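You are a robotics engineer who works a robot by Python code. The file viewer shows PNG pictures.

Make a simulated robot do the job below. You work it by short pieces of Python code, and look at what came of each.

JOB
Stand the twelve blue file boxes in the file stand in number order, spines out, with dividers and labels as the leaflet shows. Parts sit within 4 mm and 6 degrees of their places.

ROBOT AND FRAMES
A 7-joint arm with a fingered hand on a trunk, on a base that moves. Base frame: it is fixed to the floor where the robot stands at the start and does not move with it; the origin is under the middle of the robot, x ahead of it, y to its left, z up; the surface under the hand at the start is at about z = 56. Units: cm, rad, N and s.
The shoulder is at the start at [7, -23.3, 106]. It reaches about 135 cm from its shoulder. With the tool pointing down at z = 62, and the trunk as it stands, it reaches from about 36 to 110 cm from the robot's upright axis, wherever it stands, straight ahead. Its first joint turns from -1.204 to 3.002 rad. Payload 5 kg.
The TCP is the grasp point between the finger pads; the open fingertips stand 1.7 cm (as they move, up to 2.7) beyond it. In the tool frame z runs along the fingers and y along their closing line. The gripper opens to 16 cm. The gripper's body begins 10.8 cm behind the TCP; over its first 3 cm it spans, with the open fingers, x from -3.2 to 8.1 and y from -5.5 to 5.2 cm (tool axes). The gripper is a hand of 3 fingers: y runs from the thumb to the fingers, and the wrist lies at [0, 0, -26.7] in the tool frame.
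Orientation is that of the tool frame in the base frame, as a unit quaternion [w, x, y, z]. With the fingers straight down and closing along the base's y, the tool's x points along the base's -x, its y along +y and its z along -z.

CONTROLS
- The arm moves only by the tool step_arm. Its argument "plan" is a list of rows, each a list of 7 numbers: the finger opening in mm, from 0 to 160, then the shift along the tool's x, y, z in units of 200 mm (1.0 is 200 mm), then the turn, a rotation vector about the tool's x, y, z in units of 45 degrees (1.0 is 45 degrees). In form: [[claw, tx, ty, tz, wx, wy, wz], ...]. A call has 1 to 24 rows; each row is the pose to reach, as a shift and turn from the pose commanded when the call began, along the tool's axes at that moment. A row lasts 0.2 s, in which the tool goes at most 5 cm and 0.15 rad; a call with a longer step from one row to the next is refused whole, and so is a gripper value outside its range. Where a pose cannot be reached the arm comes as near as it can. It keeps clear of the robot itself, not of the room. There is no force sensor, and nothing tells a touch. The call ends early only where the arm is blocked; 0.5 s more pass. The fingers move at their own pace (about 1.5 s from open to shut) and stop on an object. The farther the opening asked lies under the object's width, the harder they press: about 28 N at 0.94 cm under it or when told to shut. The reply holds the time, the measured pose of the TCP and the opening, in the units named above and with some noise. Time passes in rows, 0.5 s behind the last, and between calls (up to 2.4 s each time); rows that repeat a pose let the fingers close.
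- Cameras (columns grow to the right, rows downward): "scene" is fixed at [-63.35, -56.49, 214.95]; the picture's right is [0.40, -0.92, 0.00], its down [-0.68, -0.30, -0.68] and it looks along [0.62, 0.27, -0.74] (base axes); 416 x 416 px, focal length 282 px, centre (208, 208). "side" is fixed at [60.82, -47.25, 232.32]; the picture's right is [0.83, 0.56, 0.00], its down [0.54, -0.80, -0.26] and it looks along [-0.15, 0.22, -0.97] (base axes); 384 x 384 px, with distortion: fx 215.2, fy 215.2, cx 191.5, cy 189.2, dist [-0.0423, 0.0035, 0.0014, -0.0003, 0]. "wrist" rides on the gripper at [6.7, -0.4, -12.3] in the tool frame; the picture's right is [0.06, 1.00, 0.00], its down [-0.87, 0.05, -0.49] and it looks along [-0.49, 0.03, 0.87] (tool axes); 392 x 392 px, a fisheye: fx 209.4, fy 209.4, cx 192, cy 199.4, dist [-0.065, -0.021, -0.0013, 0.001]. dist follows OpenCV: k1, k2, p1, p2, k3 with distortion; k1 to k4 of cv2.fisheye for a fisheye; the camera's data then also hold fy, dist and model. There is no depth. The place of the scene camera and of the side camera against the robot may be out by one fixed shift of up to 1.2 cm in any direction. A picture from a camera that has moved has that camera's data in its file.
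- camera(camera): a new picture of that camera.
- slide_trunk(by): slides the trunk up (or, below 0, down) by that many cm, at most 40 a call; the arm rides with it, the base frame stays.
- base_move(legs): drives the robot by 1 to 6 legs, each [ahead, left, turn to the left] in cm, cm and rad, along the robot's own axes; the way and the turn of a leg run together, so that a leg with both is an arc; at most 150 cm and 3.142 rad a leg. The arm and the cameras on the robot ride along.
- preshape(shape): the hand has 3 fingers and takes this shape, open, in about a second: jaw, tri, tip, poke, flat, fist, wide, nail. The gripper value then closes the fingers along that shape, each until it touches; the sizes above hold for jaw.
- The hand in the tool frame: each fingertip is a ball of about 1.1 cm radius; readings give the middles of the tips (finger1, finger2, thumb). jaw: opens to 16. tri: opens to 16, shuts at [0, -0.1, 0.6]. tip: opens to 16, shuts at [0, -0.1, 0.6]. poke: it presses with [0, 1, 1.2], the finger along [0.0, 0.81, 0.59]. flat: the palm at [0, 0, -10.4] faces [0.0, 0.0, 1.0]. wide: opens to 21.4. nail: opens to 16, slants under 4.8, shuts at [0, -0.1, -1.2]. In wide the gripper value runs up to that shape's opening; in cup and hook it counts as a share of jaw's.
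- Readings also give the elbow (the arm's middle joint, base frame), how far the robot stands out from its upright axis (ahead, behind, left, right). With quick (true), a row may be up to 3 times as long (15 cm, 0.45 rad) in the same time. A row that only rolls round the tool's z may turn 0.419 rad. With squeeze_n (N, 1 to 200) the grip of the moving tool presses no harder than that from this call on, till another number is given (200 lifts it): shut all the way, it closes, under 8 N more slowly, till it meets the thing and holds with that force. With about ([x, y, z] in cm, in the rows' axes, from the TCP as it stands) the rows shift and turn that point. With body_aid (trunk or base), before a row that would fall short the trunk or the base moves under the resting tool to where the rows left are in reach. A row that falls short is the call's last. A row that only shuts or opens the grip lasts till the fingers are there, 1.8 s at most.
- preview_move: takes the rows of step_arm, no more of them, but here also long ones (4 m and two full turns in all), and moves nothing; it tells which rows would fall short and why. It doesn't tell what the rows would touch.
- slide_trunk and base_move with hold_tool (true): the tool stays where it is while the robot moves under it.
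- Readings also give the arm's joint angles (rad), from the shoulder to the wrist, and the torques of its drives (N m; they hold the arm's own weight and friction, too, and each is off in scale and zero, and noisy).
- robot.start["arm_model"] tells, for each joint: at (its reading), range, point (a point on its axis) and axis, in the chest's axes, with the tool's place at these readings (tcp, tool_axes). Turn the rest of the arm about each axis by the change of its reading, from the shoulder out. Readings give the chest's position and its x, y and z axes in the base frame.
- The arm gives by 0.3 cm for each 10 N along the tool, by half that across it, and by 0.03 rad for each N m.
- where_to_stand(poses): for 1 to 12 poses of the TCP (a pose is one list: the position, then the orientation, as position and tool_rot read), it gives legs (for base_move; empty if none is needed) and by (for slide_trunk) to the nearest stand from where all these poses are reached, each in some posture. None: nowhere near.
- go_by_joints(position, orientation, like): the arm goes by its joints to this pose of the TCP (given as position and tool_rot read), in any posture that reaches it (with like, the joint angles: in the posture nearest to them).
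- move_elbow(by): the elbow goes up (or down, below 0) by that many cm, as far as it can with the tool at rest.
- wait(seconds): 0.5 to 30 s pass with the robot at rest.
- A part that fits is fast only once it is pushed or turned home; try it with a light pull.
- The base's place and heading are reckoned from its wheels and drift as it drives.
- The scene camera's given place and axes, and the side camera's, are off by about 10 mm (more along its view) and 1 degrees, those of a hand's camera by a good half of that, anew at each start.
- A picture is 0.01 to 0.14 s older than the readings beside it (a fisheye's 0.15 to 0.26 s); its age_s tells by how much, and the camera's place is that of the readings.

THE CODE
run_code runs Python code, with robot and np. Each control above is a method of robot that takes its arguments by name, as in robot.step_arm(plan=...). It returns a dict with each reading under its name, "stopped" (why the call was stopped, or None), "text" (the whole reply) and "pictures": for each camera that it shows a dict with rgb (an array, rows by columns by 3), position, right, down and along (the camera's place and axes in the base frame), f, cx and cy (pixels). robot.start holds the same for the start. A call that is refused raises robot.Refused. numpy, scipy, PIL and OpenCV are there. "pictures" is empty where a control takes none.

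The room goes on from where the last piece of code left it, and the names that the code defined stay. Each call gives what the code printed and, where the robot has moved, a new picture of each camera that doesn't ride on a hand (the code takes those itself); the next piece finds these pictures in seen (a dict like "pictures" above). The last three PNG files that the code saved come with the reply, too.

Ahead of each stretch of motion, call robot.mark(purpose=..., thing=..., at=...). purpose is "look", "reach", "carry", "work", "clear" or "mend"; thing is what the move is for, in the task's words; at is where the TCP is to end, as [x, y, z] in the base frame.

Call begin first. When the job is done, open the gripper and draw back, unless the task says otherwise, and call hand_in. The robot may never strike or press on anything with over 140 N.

Request:
begin()

```text
The code runs in /workdir/runs/start0.
time_s: 0.0
position: [46.62, -65.15, 120.34]
tool_rot: [0.0, 0.0, 1.0, 0.001]
opening: 15.99
shape: jaw
fingertips: [[1.53, 9.07, 0.76], [-1.51, 9.0, 0.69], [0.01, -9.12, 0.42]]
joint angles: [0.164, 2.55, -0.12, 1.763, -1.463, 0.962, 0.099]
joint torques: [13.25, 32.21, 10.15, -15.82, 0.08, 0.07, 0.03]
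elbow: [3.17, -54.87, 152.57]
trunk travel left (down, up): [-45.0, 49.0]
robot x, y, heading: [0.2, -0.18, 0.001]
stands out: [51.1, 28.0, 28.0, 75.8]
chest position: [0.13, -0.53, 106.02]
chest axes: [[1.0, 0.0, -0.0017], [0.0, 1.0, 0.0051], [0.0017, -0.0051, 1.0]]
at 0 s; pictures: scene, side
```

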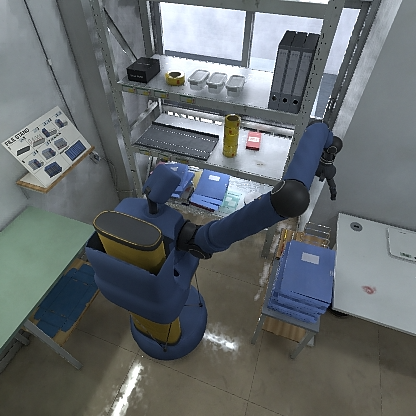

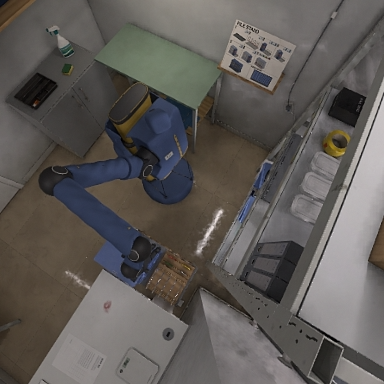

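```python
import numpy as np, cv2
from PIL import Image
print(robot.start.keys())
for k,v in robot.start.items():
    if k!='pictures': print(k, v)
def save(rgb,name,s=3,crop=None):
    im=Image.fromarray(np.asarray(rgb).astype(np.uint8))
    if crop: im=im.crop(crop)
    im=im.resize((int(im.width*s),int(im.height*s)),Image.BICUBIC)
    im.save(name)
P=robot.start['pictures']
for k,v in P.items():
    print(k,{a:b for a,b in v.items() if a!='rgb'})
save(P['scene']['rgb'],'scene.png');save(P['side']['rgb'],'side.png')
r=robot.camera(camera='wrist')
print(r['text'])
w=r['pictures']['wrist']; print({a:b for a,b in w.items() if a!='rgb'})
save(w['rgb'],'wrist.png')
```

```text
dict_keys(['stopped', 'text', 'time_s', 'position', 'tool_rot', 'opening', 'shape', 'fingertips', 'joint angles', 'joint torques', 'elbow', 'trunk travel left (down, up)', 'robot x, y, heading', 'stands out', 'chest position', 'chest axes', 'pictures', 'arm_model'])
stopped None
text time_s: 0.0
position: [46.62, -65.15, 120.34]
tool_rot: [0.0, 0.0, 1.0, 0.001]
opening: 15.99
shape: jaw
fingertips: [[1.53, 9.07, 0.76], [-1.51, 9.0, 0.69], [0.01, -9.12, 0.42]]
joint angles: [0.164, 2.55, -0.12, 1.763, -1.463, 0.962, 0.099]
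joint torques: [13.25, 32.21, 10.15, -15.82, 0.08, 0.07, 0.03]
elbow: [3.17, -54.87, 152.57]
trunk travel left (down, up): [-45.0, 49.0]
robot x, y, heading: [0.2, -0.18, 0.001]
stands out: [51.1, 28.0, 28.0, 75.8]
chest position: [0.13, -0.53, 106.02]
chest axes: [[1.0, 0.0, -0.0017], [0.0, 1.0, 0.0051], [0.0017, -0.0051, 1.0]]
time_s 0.0
position [46.62, -65.15, 120.34]
tool_rot [0.0, 0.0, 1.0, 0.001]
opening 15.99
shape jaw
fingertips [[1.53, 9.07, 0.76], [-1.51, 9.0, 0.69], [0.01, -9.12, 0.42]]
joint angles [0.164, 2.55, -0.12, 1.763, -1.463, 0.962, 0.099]
joint torques [13.25, 32.21, 10.15, -15.82, 0.08, 0.07, 0.03]
elbow [3.17, -54.87, 152.57]
trunk travel left (down, up) [-45.0, 49.0]
robot x, y, heading [0.2, -0.18, 0.001]
stands out [51.1, 28.0, 28.0, 75.8]
chest position [0.13, -0.53, 106.02]
chest axes [[1.0, 0.0, -0.0017], [0.0, 1.0, 0.0051], [0.0017, -0.0051, 1.0]]
arm_model {'at': [0.16441, 2.55045, -0.11973, 1.76331, -1.46171, 0.9615, 0.09896], 'range': [[-1.15192, 2.96706], [-0.40143, 2.56563], [-2.56563, 2.56563], [0.03491, 2.51327], [-1.46608, 1.46608], [-2.00713, 2.00713], [-3.00197, 3.00197]], 'point': [[6.82, -13.99, 0.14], [6.82, -22.78, 0.18], [4.51, -32.1, 14.03], [2.85, -54.21, 46.7], [45.39, -55.95, 47.26], [46.17, -63.69, 41.94], [46.18, -63.74, 36.45]], 'axis': [[0.0, -1.0, 0.0051], [-0.9863, -0.0008, -0.1653], [-0.1372, -0.5531, 0.8217], [0.0264, 0.8272, 0.5612], [0.0548, -0.5618, 0.8255], [0.9951, 0.0989, 0.0013], [0.0022, -0.0093, -1.0]], 'slides': [False, False, False, False, False, False, False], 'tcp': [46.23, -63.94, 15.27], 'tool_axes': [[-1.0, -0.0001, -0.0022], [0.0, 1.0, -0.0093], [0.0022, -0.0093, -1.0]]}
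scene {'position': array([-63.35, -56.49, 214.95]), 'right': array([ 0.4021, -0.9156,  0.    ]), 'down': array([-0.6752, -0.2965, -0.6754]), 'along': array([ 0.6184,  0.2716, -0.7374]), 'f': 282.4, 'cx': 208.0, 'cy': 208.0, 'age_s': 0.031}
wrist {'position': array([ 40.09, -65.63, 132.62]), 'right': array([-6.240e-02,  9.981e-01,  8.000e-04]), 'down': array([0.8697, 0.054 , 0.4908]), 'along': array([ 0.4898,  0.0314, -0.8713]), 'f': 209.4, 'cx': 192.0, 'cy': 199.4, 'fy': 209.4, 'dist': array([-0.065 , -0.021 , -0.0013,  0.001 ]), 'model': 'fisheye', 'age_s': 0.241}
side {'position': array([ 60.82, -47.25, 232.32]), 'right': array([0.8263, 0.5632, 0.    ]), 'down': array([ 0.5436, -0.7976, -0.2615]), 'along': array([-0.1473,  0.2161, -0.9652]), 'f': 215.2, 'cx': 191.5, 'cy': 189.2, 'fy': 215.2, 'dist': array([-0.0423,  0.0035,  0.0014, -0.0003,  0.    ]), 'model': 'radial', 'age_s': 0.034}
taken
{'position': array([ 40.09, -65.63, 132.62]), 'right': array([-6.240e-02,  9.981e-01,  8.000e-04]), 'down': array([0.8697, 0.054 , 0.4908]), 'along': array([ 0.4898,  0.0314, -0.8713]), 'f': 209.4, 'cx': 192.0, 'cy': 199.4, 'fy': 209.4, 'dist': array([-0.065 , -0.021 , -0.0013,  0.001 ]), 'model': 'fisheye', 'age_s': 0.241}
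at 0 s; pictures: scene.png, side.png, wrist.png
```

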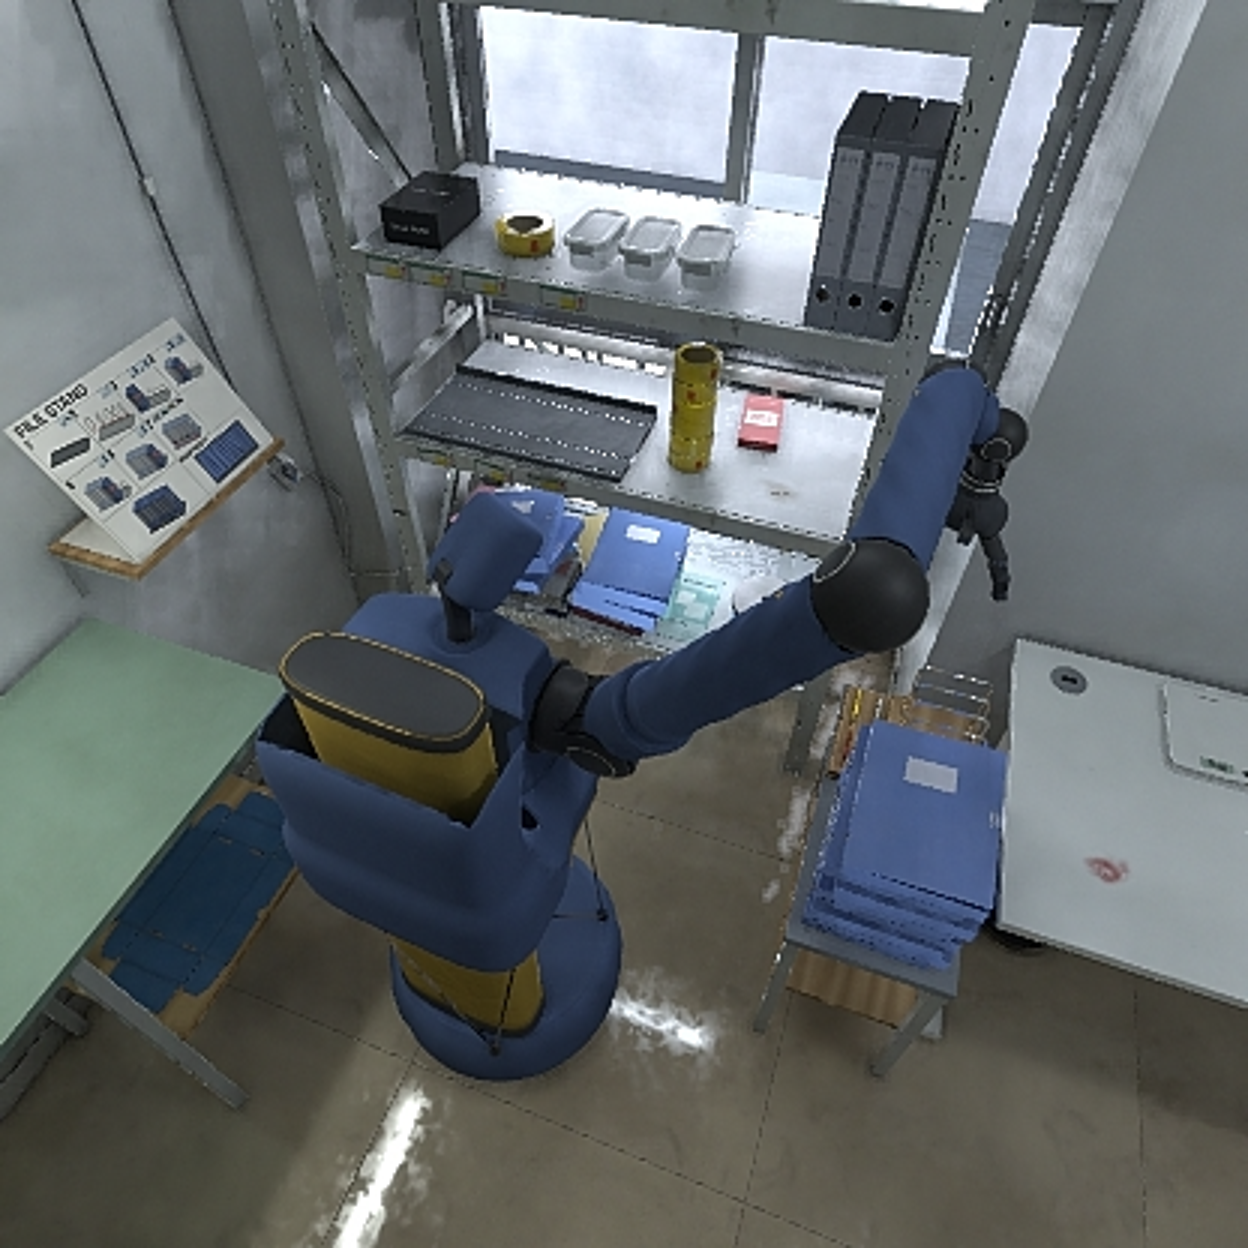

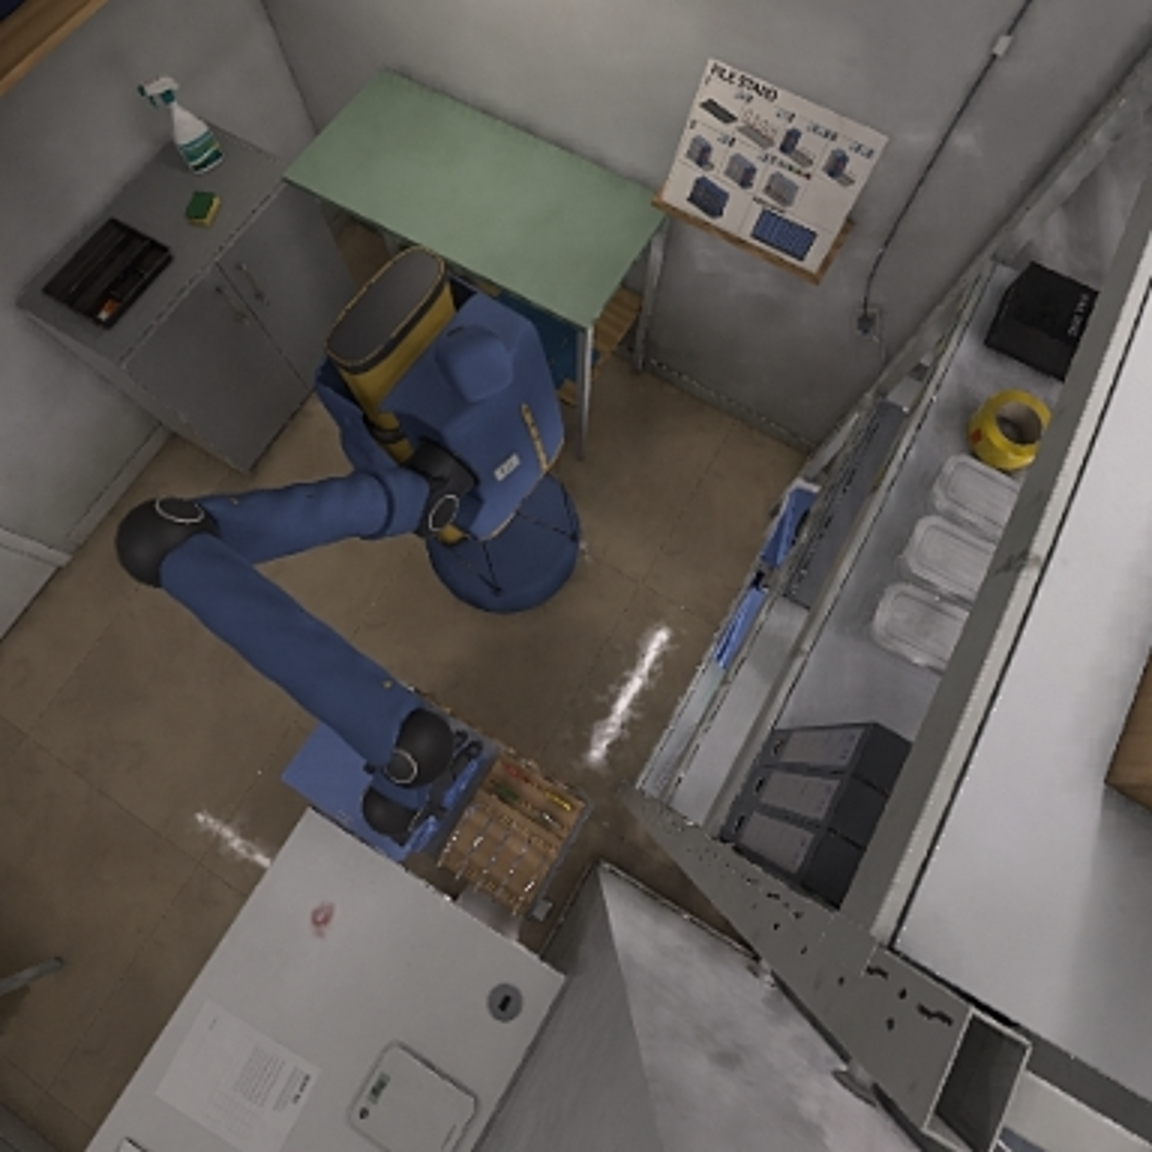

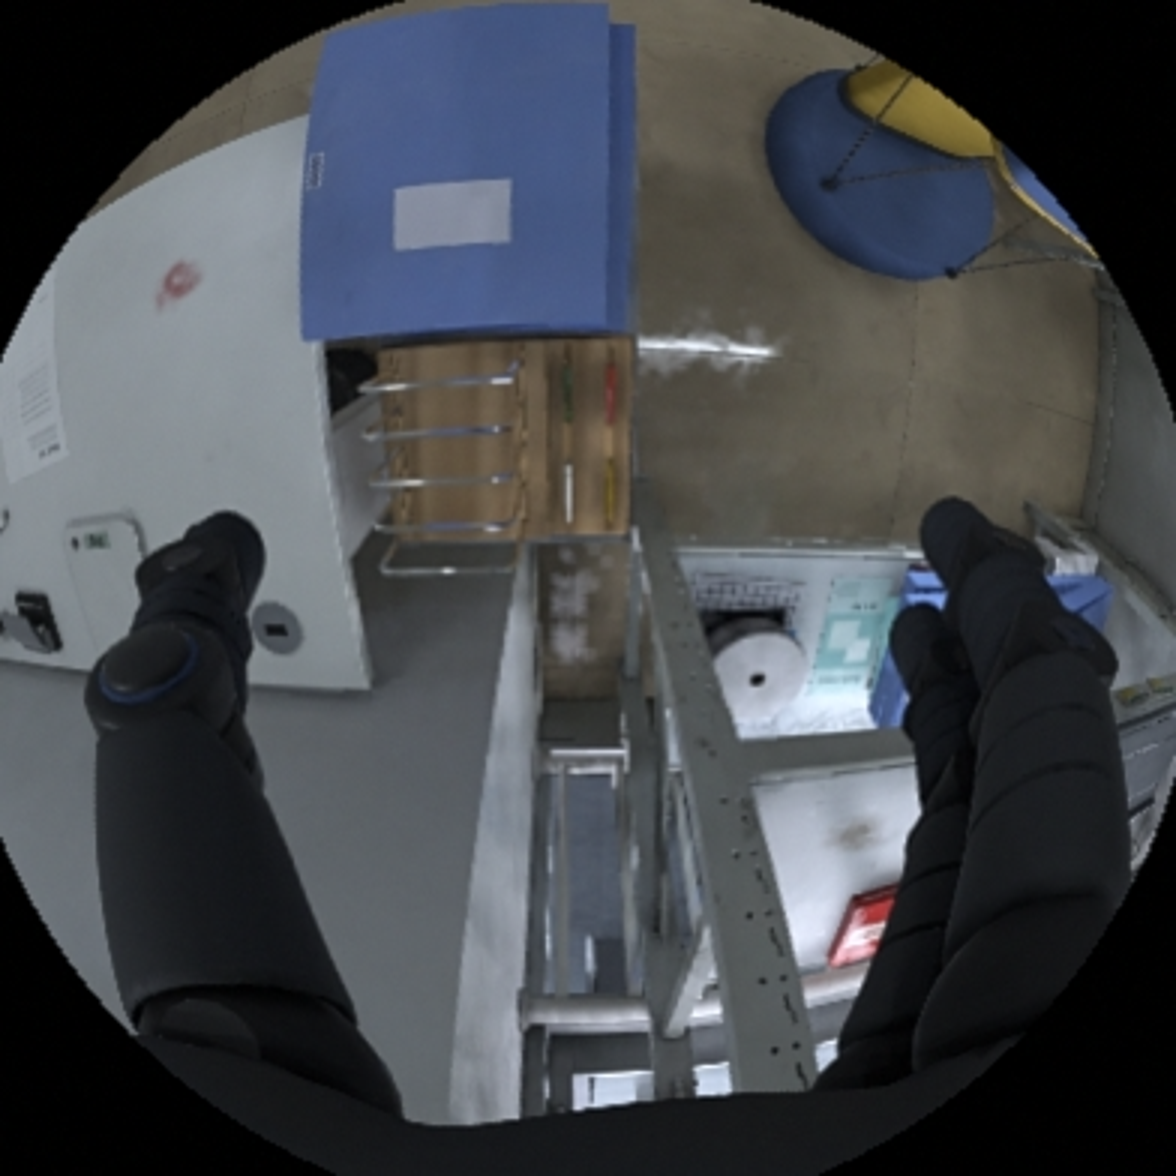

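```python
def avg(cam,n=8):
    fr=[]
    for i in range(n):
        p=robot.camera(camera=cam)['pictures'][cam]
        fr.append(p['rgb'].astype(np.float32))
    q=dict(p); q['rgb']=np.mean(fr,0); q['frames']=fr
    return q
S0=avg('scene',16); D0=avg('side',16); W0=avg('wrist',8)
print(np.std(S0['frames'],0).mean(), np.std(D0['frames'],0).mean(), np.std(W0['frames'],0).mean())
save(S0['rgb'],'a.png',11,(0,95,105,200))
save(D0['rgb'],'b.png',12,(210,12,305,100))
save(S0['rgb'],'c.png',8,(125,105,275,225))
print(robot.camera(camera='scene')['text'])
```

```text
0.7637714 0.729327 2.939688
taken
at 0 s; pictures: a.png, b.png, c.png
```

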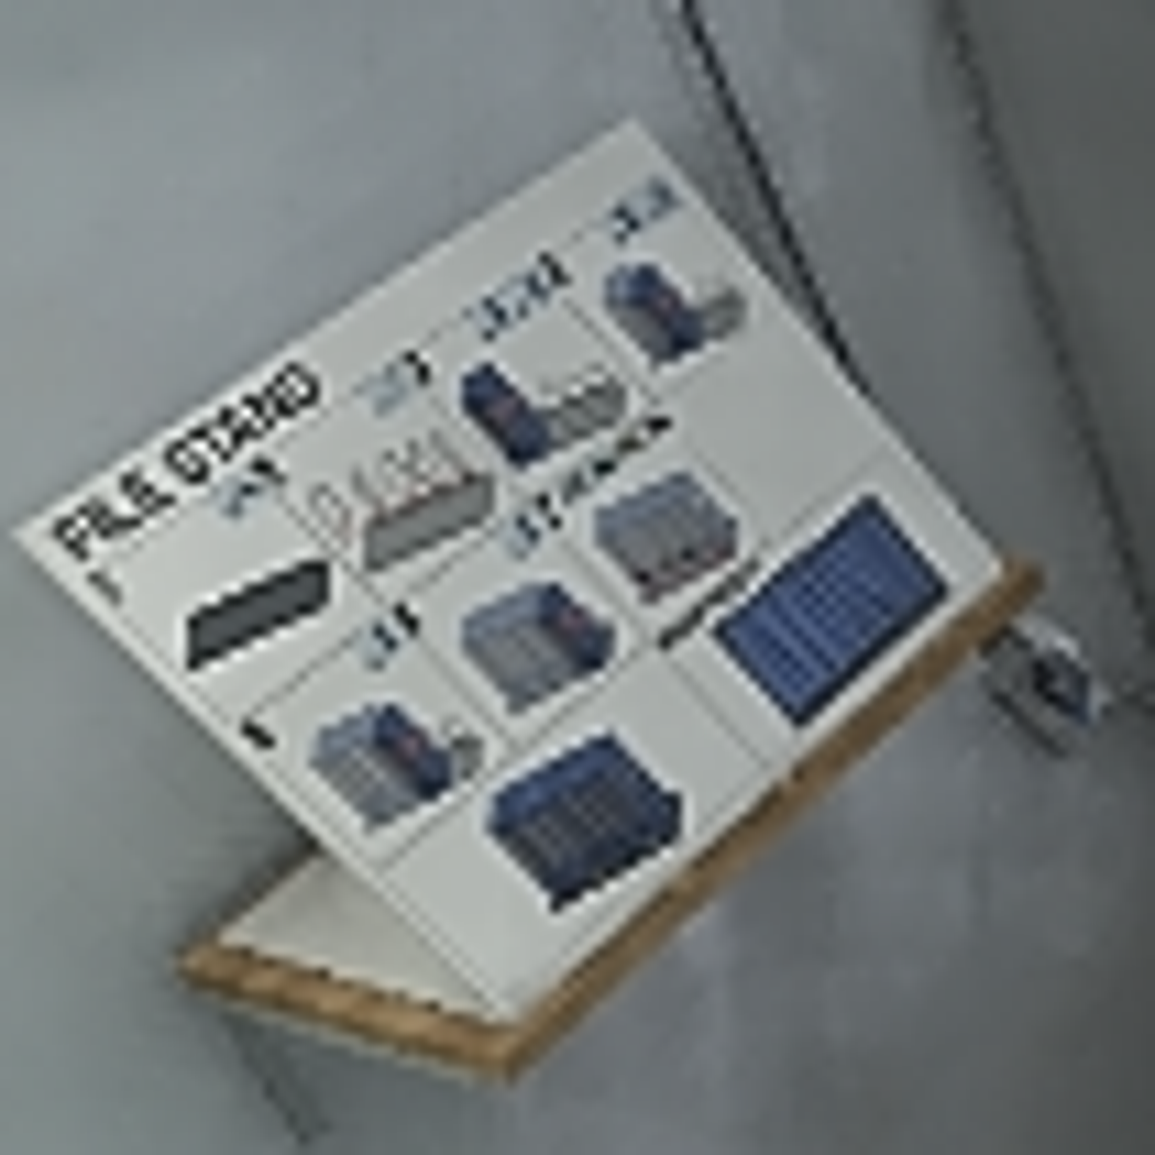

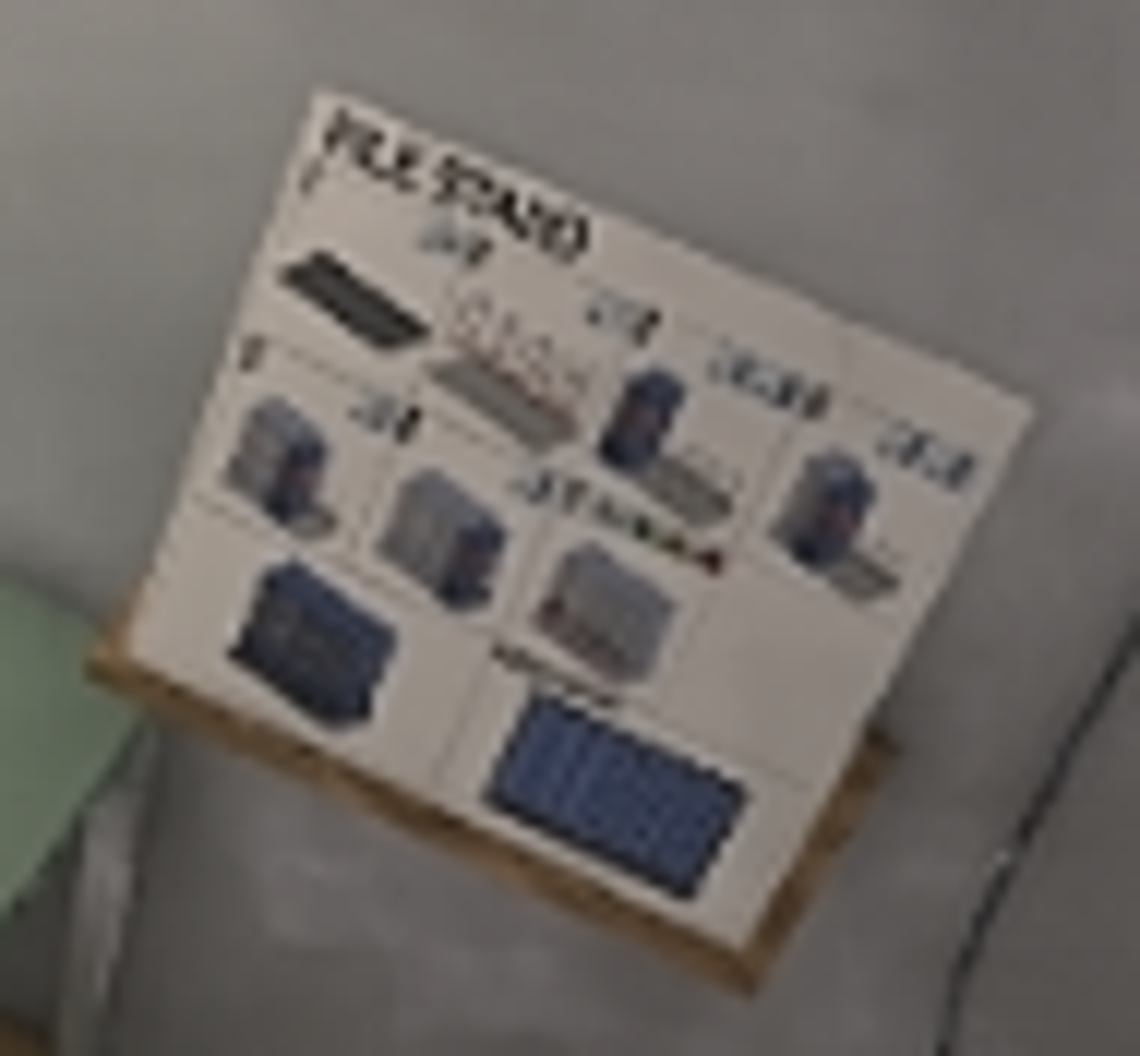

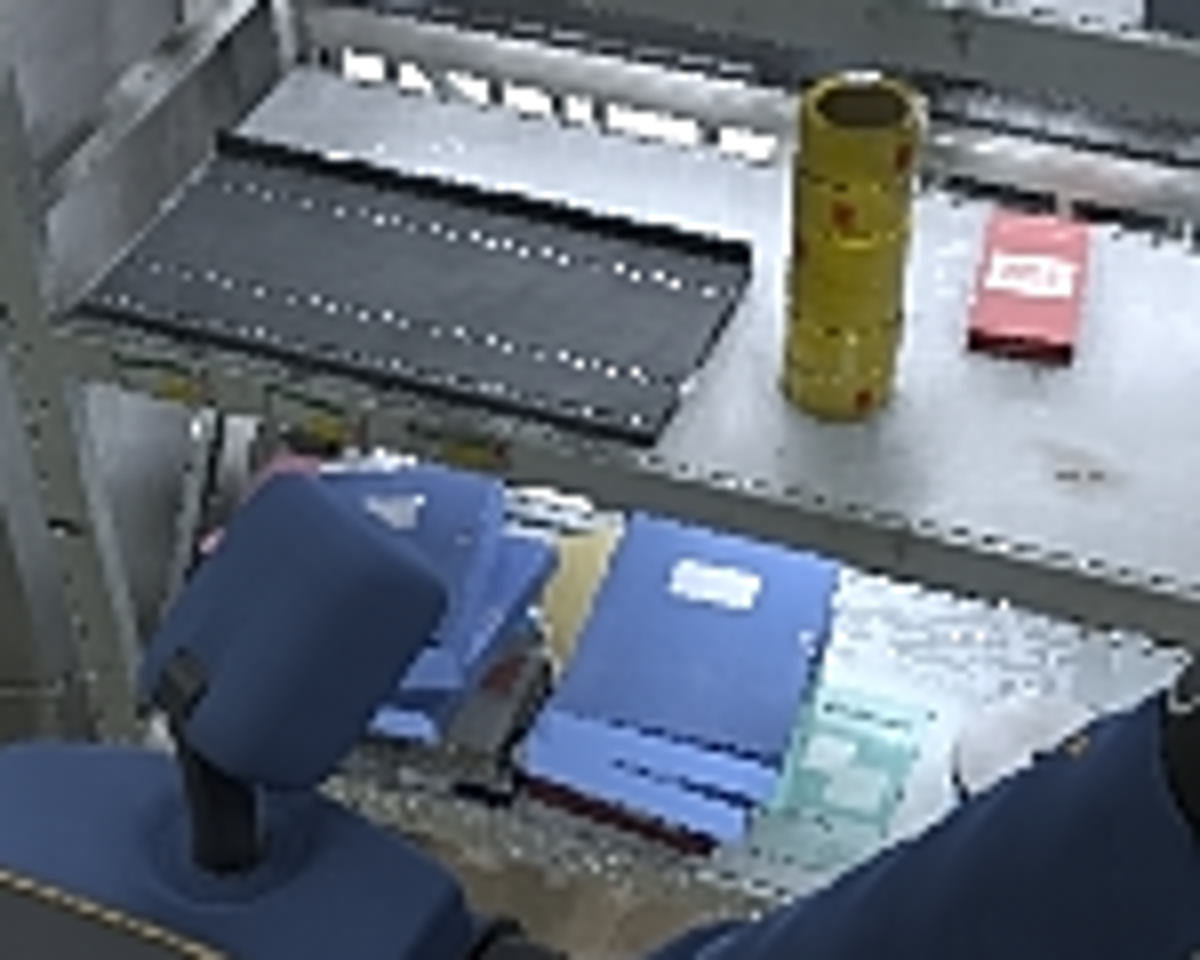

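```python
from scipy.spatial.transform import Rotation as Rot
from scipy.optimize import least_squares
def camR(c): return np.array([c['right'],c['down'],c['along']],float)
def proj(c,X):
    X=np.atleast_2d(np.asarray(X,float)); q=(X-np.asarray(c['position']))@camR(c).T
    fx=c['f']; fy=c.get('fy',fx); m=c.get('model')
    if m=='fisheye':
        r=np.hypot(q[:,0],q[:,1])+1e-12; th=np.arctan2(r,q[:,2]); k=c['dist']
        td=th*(1+k[0]*th**2+k[1]*th**4+k[2]*th**6+k[3]*th**8)
        x=q[:,0]/r*td; y=q[:,1]/r*td
    else:
        x=q[:,0]/q[:,2]; y=q[:,1]/q[:,2]
        if m=='radial':
            k1,k2,p1,p2,k3=c['dist']; r2=x*x+y*y; g=1+k1*r2+k2*r2**2+k3*r2**3
            x,y=x*g+2*p1*x*y+p2*(r2+2*x*x), y*g+p1*(r2+2*y*y)+2*p2*x*y
    return np.stack([c['cx']+fx*x,c['cy']+fy*y],1)
def ray(c,uv):
    uv=np.atleast_2d(np.asarray(uv,float)); fx=c['f']; fy=c.get('fy',fx); m=c.get('model')
    x=(uv[:,0]-c['cx'])/fx; y=(uv[:,1]-c['cy'])/fy
    if m=='fisheye':
        td=np.hypot(x,y)+1e-12; k=c['dist']; th=td.copy()
        for i in range(30):
            f=th*(1+k[0]*th**2+k[1]*th**4+k[2]*th**6+k[3]*th**8)-td
            df=1+3*k[0]*th**2+5*k[1]*th**4+7*k[2]*th**6+9*k[3]*th**8
            th=np.clip(th-f/df,0,1.55)
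        d=np.stack([x/td*np.sin(th),y/td*np.sin(th),np.cos(th)],1)
    else:
        if m=='radial':
            k1,k2,p1,p2,k3=c['dist']; x0,y0=x.copy(),y.copy()
            for i in range(20):
                r2=x*x+y*y; g=1+k1*r2+k2*r2**2+k3*r2**3
                x,y=(x0-2*p1*x*y-p2*(r2+2*x*x))/g,(y0-p1*(r2+2*y*y)-2*p2*x*y)/g
        d=np.stack([x,y,np.ones_like(x)],1)
    d=d@camR(c); return d/np.linalg.norm(d,axis=1,keepdims=True)
def onplane(c,uv,ax,val):
    d=ray(c,uv); o=np.asarray(c['position'],float); t=(val-o[ax])/d[:,ax]; return o+d*t[:,None]
def tri(obs):
    A=np.zeros((3,3)); b=np.zeros(3)
    for c,uv in obs:
        d=ray(c,uv)[0]; M=np.eye(3)-np.outer(d,d); A+=M; b+=M@np.asarray(c['position'])
    X=np.linalg.solve(A,b)
    return X, [float(np.linalg.norm(proj(c,X)[0]-np.asarray(uv))) for c,uv in obs]
np.set_printoptions(precision=2,suppress=True,linewidth=150)
def px(u,v,s,crop=(0,0)): return ((u+0.5)/s-0.5+crop[0],(v+0.5)/s-0.5+crop[1])
a=lambda u,v:px(u,v,11,(0,95)); b=lambda u,v:px(u,v,12,(210,12))
for n,p,q in [('TL',a(10,535),b(318,88)),('TR',a(635,118),b(1035,403)),('BR',a(1003,575),b(742,950)),('BL',a(510,1025),b(125,655))]:
    print(n,tri([(S0,p),(D0,q)]))
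s=lambda u,v:px(u,v,3)
print('desk corner',tri([(S0,s(1015,640)),(D0,s(565,975)),(W0,s(371,688))]))
print('desk corner2',tri([(S0,s(997,927)),(D0,s(308,808))]))
print('green corner',tri([(S0,s(88,617)),(D0,s(665,210))]))
print('green corner',tri([(S0,s(290,680)),(D0,s(585,325))]))
print('box top corner',tri([(S0,s(873,720)),(W0,s(607,328))]))
print('box top corner',tri([(S0,s(1006,752)),(W0,s(303,338))]))
print('box top corner',tri([(S0,s(842,875)),(W0,s(607,4))]))
print('box top corner',tri([(S0,s(993,908)),(W0,s(325,35)),(D0,s(283,777))]))
print('tape',tri([(S0,s(526,222)),(D0,s(1020,420))]))
print('stand fr',tri([(S0,px(652,440,8,(125,105))),(D0,s(790,598))]))
print('stand fl',tri([(S0,px(78,312,8,(125,105))),(D0,s(880,400))]))
print('red',tri([(S0,s(740,447)),(W0,s(853,897))]))
print('stain',tri([(S0,s(780,490)),(W0,s(853,835))]))
save(S0['rgb'],'a.png',9,(240,210,350,340))
save(D0['rgb'],'b.png',10,(85,215,205,325))
save(W0['rgb'],'c.png',9,(100,95,230,205))
```

```text
TL (array([  4.62,  86.73, 131.58]), [2.11178441589087, 1.6810320105830987])
TR (array([ 46.4 ,  89.52, 131.26]), [1.7339225931377937, 1.7391157336810021])
BR (array([ 47.19,  74.95, 105.07]), [1.8142088557344043, 1.7057917146134807])
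BL (array([  5.49,  71.75, 105.76]), [1.9336614133165542, 1.494312230695276])
desk corner (array([ 86.7 , -87.74,  73.97]), [3.437845067491975, 2.9325774926902075, 1.1911135208282615])
desk corner2 (array([ 17.44, -92.83,  73.18]), [4.4743193347947985, 3.2653471624870223])
green corner (array([ 0.17, 87.35, 88.58]), [4.841002368174098, 3.502379970627573])
green corner (array([ 3.71, 41.56, 88.61]), [1.9004660109709144, 1.4178393433555883])
box top corner (array([ 43.78, -62.16,  82.86]), [1.5673255906599575, 3.6862673593059947])
box top corner (array([ 43.62, -85.52,  87.13]), [1.876049045979066, 3.9910092983132692])
box top corner (array([ 10.29, -64.26,  82.78]), [1.3849016551036446, 2.57704871111727])
box top corner (array([ 12.66, -88.07,  86.59]), [3.59266924994626, 2.0491070867574885, 1.8452610708280812])
tape (array([ 91.34,  33.13, 142.54]), [0.8961230224111183, 1.2057914228113142])
stand fr (array([82.98,  7.79, 90.29]), [2.107766601077474, 2.208268632530714])
stand fl (array([76.96, 63.78, 91.74]), [1.9030691576459102, 1.9520401189370526])
red (array([132.43,  -6.88,  74.12]), [2.2939194668735055, 3.1337935318250603])
stain (array([ 99.4 , -25.66,  86.49]), [0.2911926074585481, 0.5267949812829688])
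at 0 s; pictures: a.png, b.png, c.png
```

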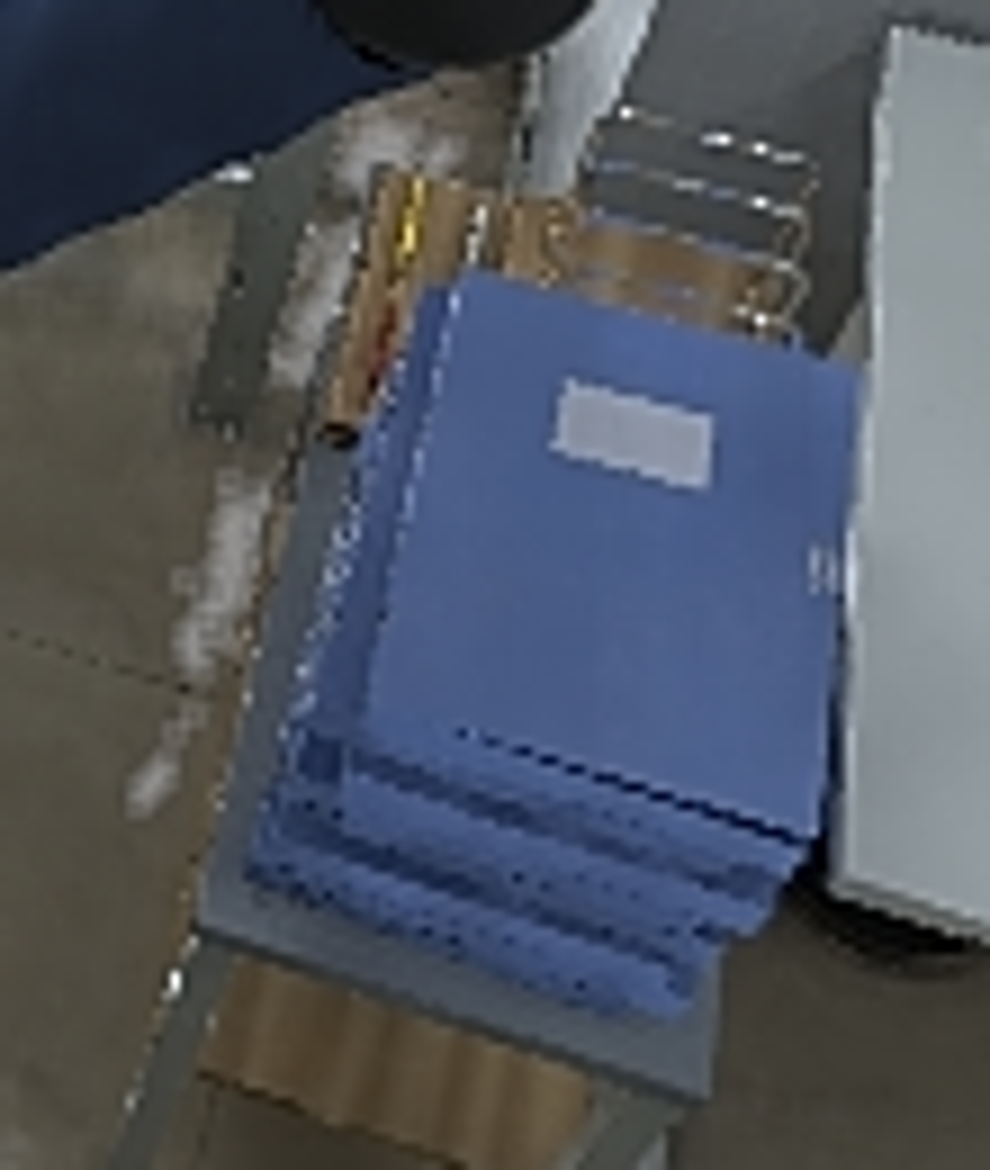

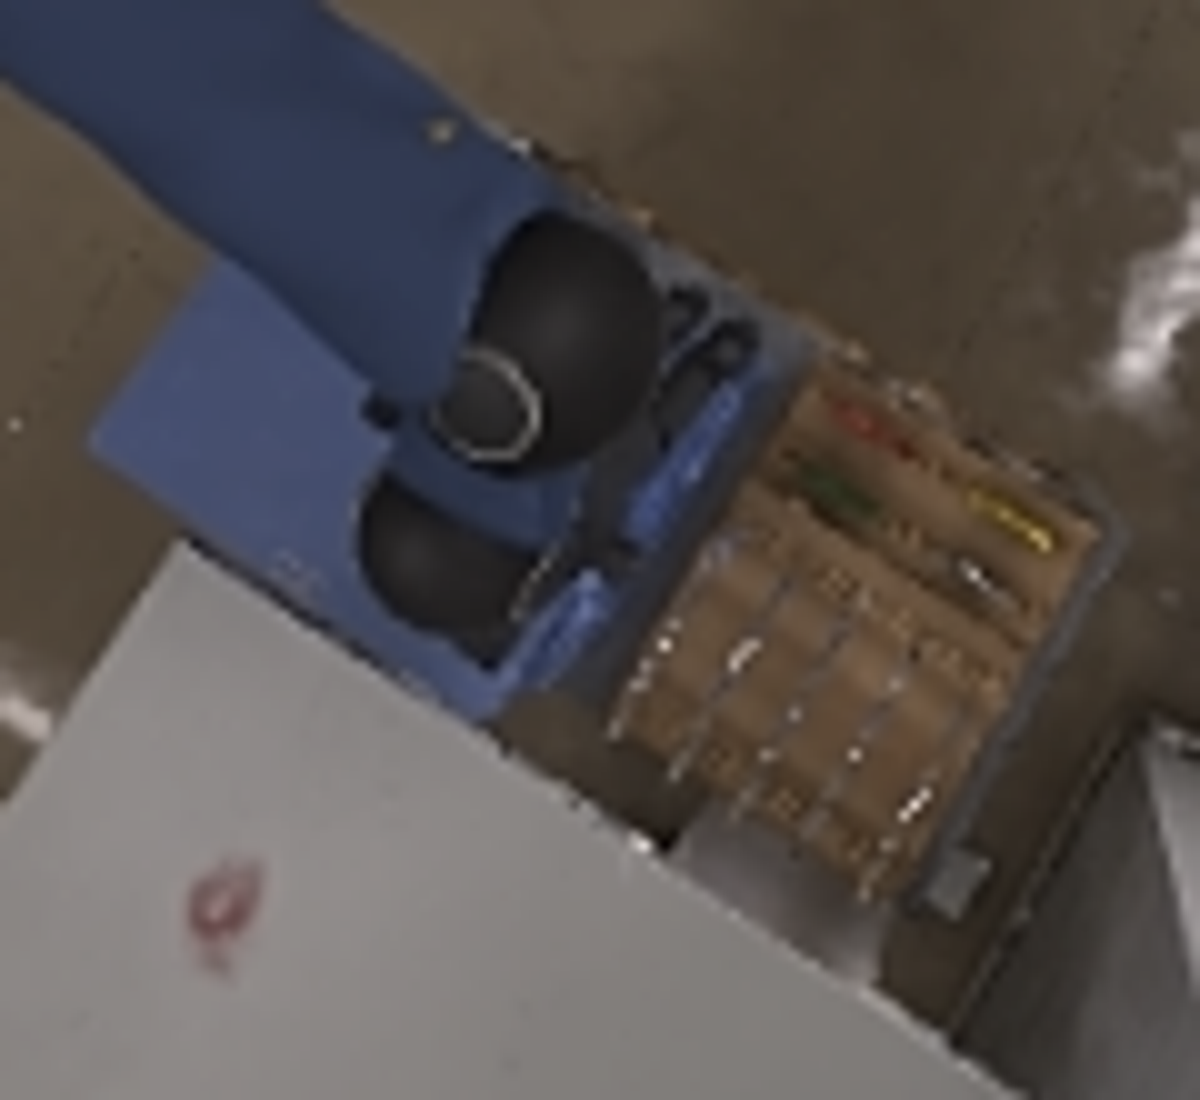

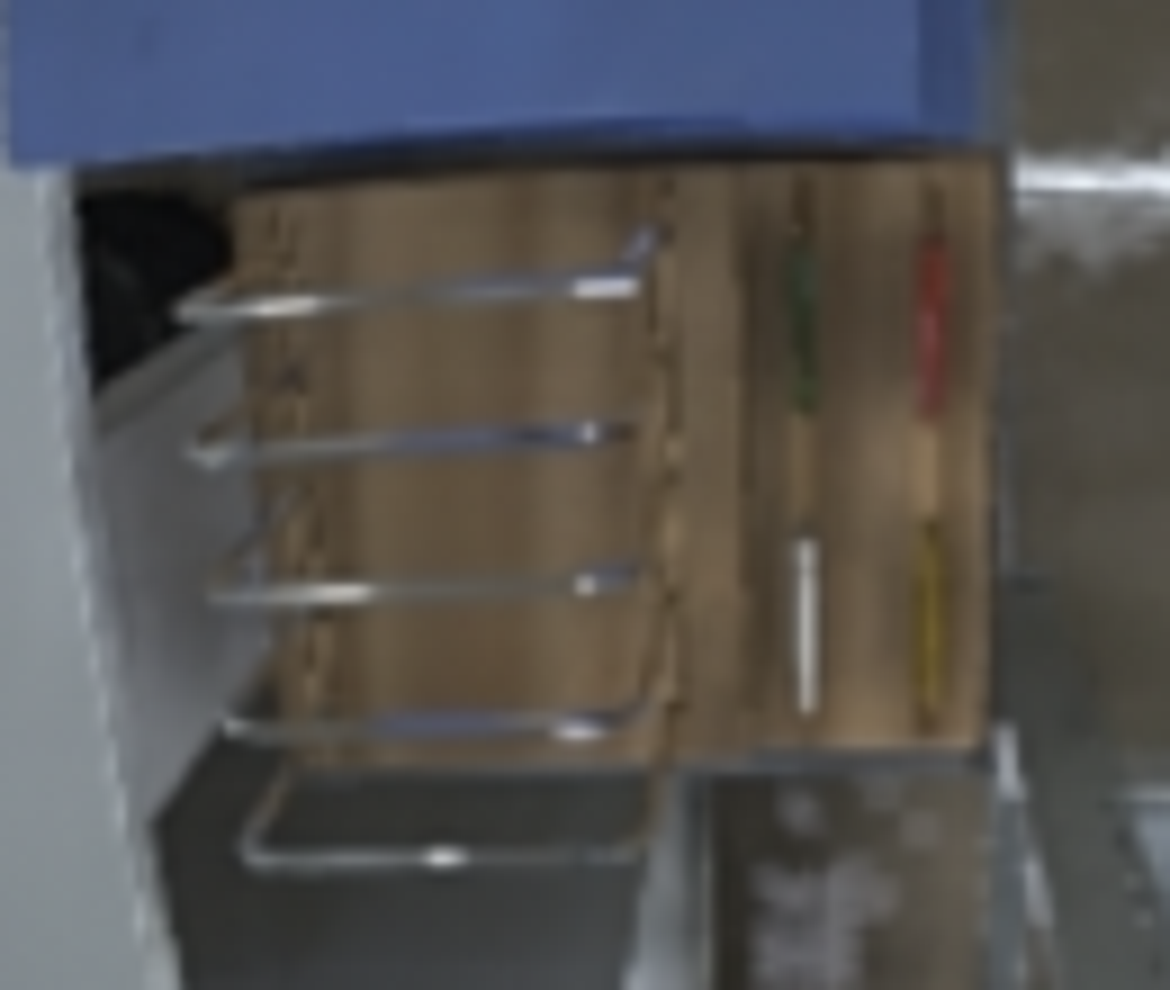

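```python
AM=robot.start['arm_model']
q0=np.array(AM['at']); QR=np.array(AM['range']); JP=np.array(AM['point']); JA=np.array(AM['axis']); JA/=np.linalg.norm(JA,axis=1,keepdims=True)
T0p=np.array(AM['tcp']); T0R=Rot.from_matrix(np.array(AM['tool_axes']).T).as_matrix()
def rv(v): return Rot.from_rotvec(v).as_matrix()
def fk(q,full=False):
    R=np.eye(3); t=np.zeros(3); pts=[]; axs=[]
    for i in range(7):
        pts.append(R@JP[i]+t); axs.append(R@JA[i])
        Ri=cv2.Rodrigues(JA[i]*(q[i]-q0[i]))[0]
        t=t+R@(JP[i]-Ri@JP[i]); R=R@Ri
    p=R@T0p+t; Rt=R@T0R
    return (p,Rt,np.array(pts),np.array(axs)) if full else (p,Rt)
def q2R(q): return Rot.from_quat([q[1],q[2],q[3],q[0]]).as_matrix()
def R2q(R):
    q=Rot.from_matrix(R).as_quat(); return [float(q[3]),float(q[0]),float(q[1]),float(q[2])]
print(fk(np.zeros(7),True))
for z in (88,90,92):
    print(z,onplane(S0,[px(652,440,8,(125,105)),px(78,312,8,(125,105)),px(220,150,8,(125,105)),px(750,262,8,(125,105))],2,z))
print('shelf mid',onplane(S0,[s(395,440),s(850,540),s(478,345),s(880,410)],2,88))
for z in (136,138,140): print('shelf up',onplane(S0,[s(357,247),s(895,345),s(465,165)],2,z), onplane(D0,[s(990,262),s(722,838)],2,z))
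print('feet',onplane(S0,[s(795,770),s(760,1030),s(878,1073),s(240,1103)],2,0), onplane(D0,[s(583,457),s(640,370),s(820,450),s(600,865),s(250,473)],2,0))
print('trolley',onplane(S0,[s(786,937),s(957,997)],2,56),onplane(D0,[s(592,800),s(522,915)],2,56))
print('low shelf boxes',onplane(S0,[s(613,508),s(690,526),s(667,600),s(580,583)],2,58))
save(S0['rgb'],'a.png',8,(110,40,260,180))
save(D0['rgb'],'b.png',8,(200,110,330,290))
save(W0['rgb'],'c.png',7,(220,150,392,310))
```

```text
(array([   7.05,  -23.47, -134.48]), array([[ 0.  ,  1.  ,  0.  ],
       [ 1.  , -0.  , -0.01],
       [-0.01,  0.  , -1.  ]]), array([[   6.82,  -13.99,    0.14],
       [   6.82,  -22.78,    0.18],
       [   6.85,  -22.87,  -16.67],
       [  10.69,  -23.07,  -55.97],
       [   6.99,  -23.29,  -98.39],
       [   7.01,  -23.34, -107.81],
       [   7.02,  -23.36, -113.3 ]]), array([[ 0.  , -1.  ,  0.01],
       [-1.  ,  0.  , -0.  ],
       [ 0.  , -0.01, -1.  ],
       [-0.  , -1.  ,  0.01],
       [-1.  ,  0.  , -0.  ],
       [-0.  , -1.  ,  0.01],
       [ 0.  , -0.01, -1.  ]]))
88 [[ 86.05  10.65  88.  ]
 [ 81.94  69.34  88.  ]
 [112.58  72.13  88.  ]
 [115.81  13.29  88.  ]]
90 [[ 83.69   9.6   90.  ]
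 [ 79.65  67.36  90.  ]
 [109.81  70.1   90.  ]
 [112.99  12.19  90.  ]]
92 [[ 81.34   8.54  92.  ]
 [ 77.36  65.38  92.  ]
 [107.04  68.07  92.  ]
 [110.17  11.09  92.  ]]
shelf mid [[ 77.97  69.38  88.  ]
 [ 86.97 -45.46  88.  ]
 [127.2   73.99  88.  ]
 [140.93 -40.51  88.  ]]
shelf up [[ 80.13  69.08 136.  ]
 [ 85.54 -44.55 136.  ]
 [130.27  72.47 136.  ]] [[ 76.1   65.44 136.  ]
 [ 85.05 -46.39 136.  ]]
shelf up [[ 76.49  65.9  138.  ]
 [ 81.77 -44.85 138.  ]
 [125.36  69.21 138.  ]] [[ 75.78  63.1  138.  ]
 [ 84.55 -46.41 138.  ]]
shelf up [[ 72.86  62.72 140.  ]
 [ 78.   -45.15 140.  ]
 [120.46  65.94 140.  ]] [[ 75.46  60.76 140.  ]
 [ 84.04 -46.42 140.  ]]
feet [[ 83.69 -47.13  -0.  ]
 [  9.57 -59.74   0.  ]
 [ 11.56 -87.64   0.  ]
 [-52.83  43.52   0.  ]] [[   2.27   43.87    0.  ]
 [  -0.26   89.23    0.  ]
 [  77.91   99.52    0.  ]
 [  89.84  -75.29    0.  ]
 [-102.39  -35.05    0.  ]]
trolley [[  8.56 -58.36  56.  ]
 [ 10.36 -89.91  56.  ]] [[ 72.4  -56.64  56.  ]
 [ 73.27 -89.2   56.  ]]
low shelf boxes [[108.66  22.83  58.  ]
 [110.21  -0.24  58.  ]
 [ 80.65  -5.09  58.  ]
 [ 77.23  18.19  58.  ]]
at 0 s; pictures: a.png, b.png, c.png
```

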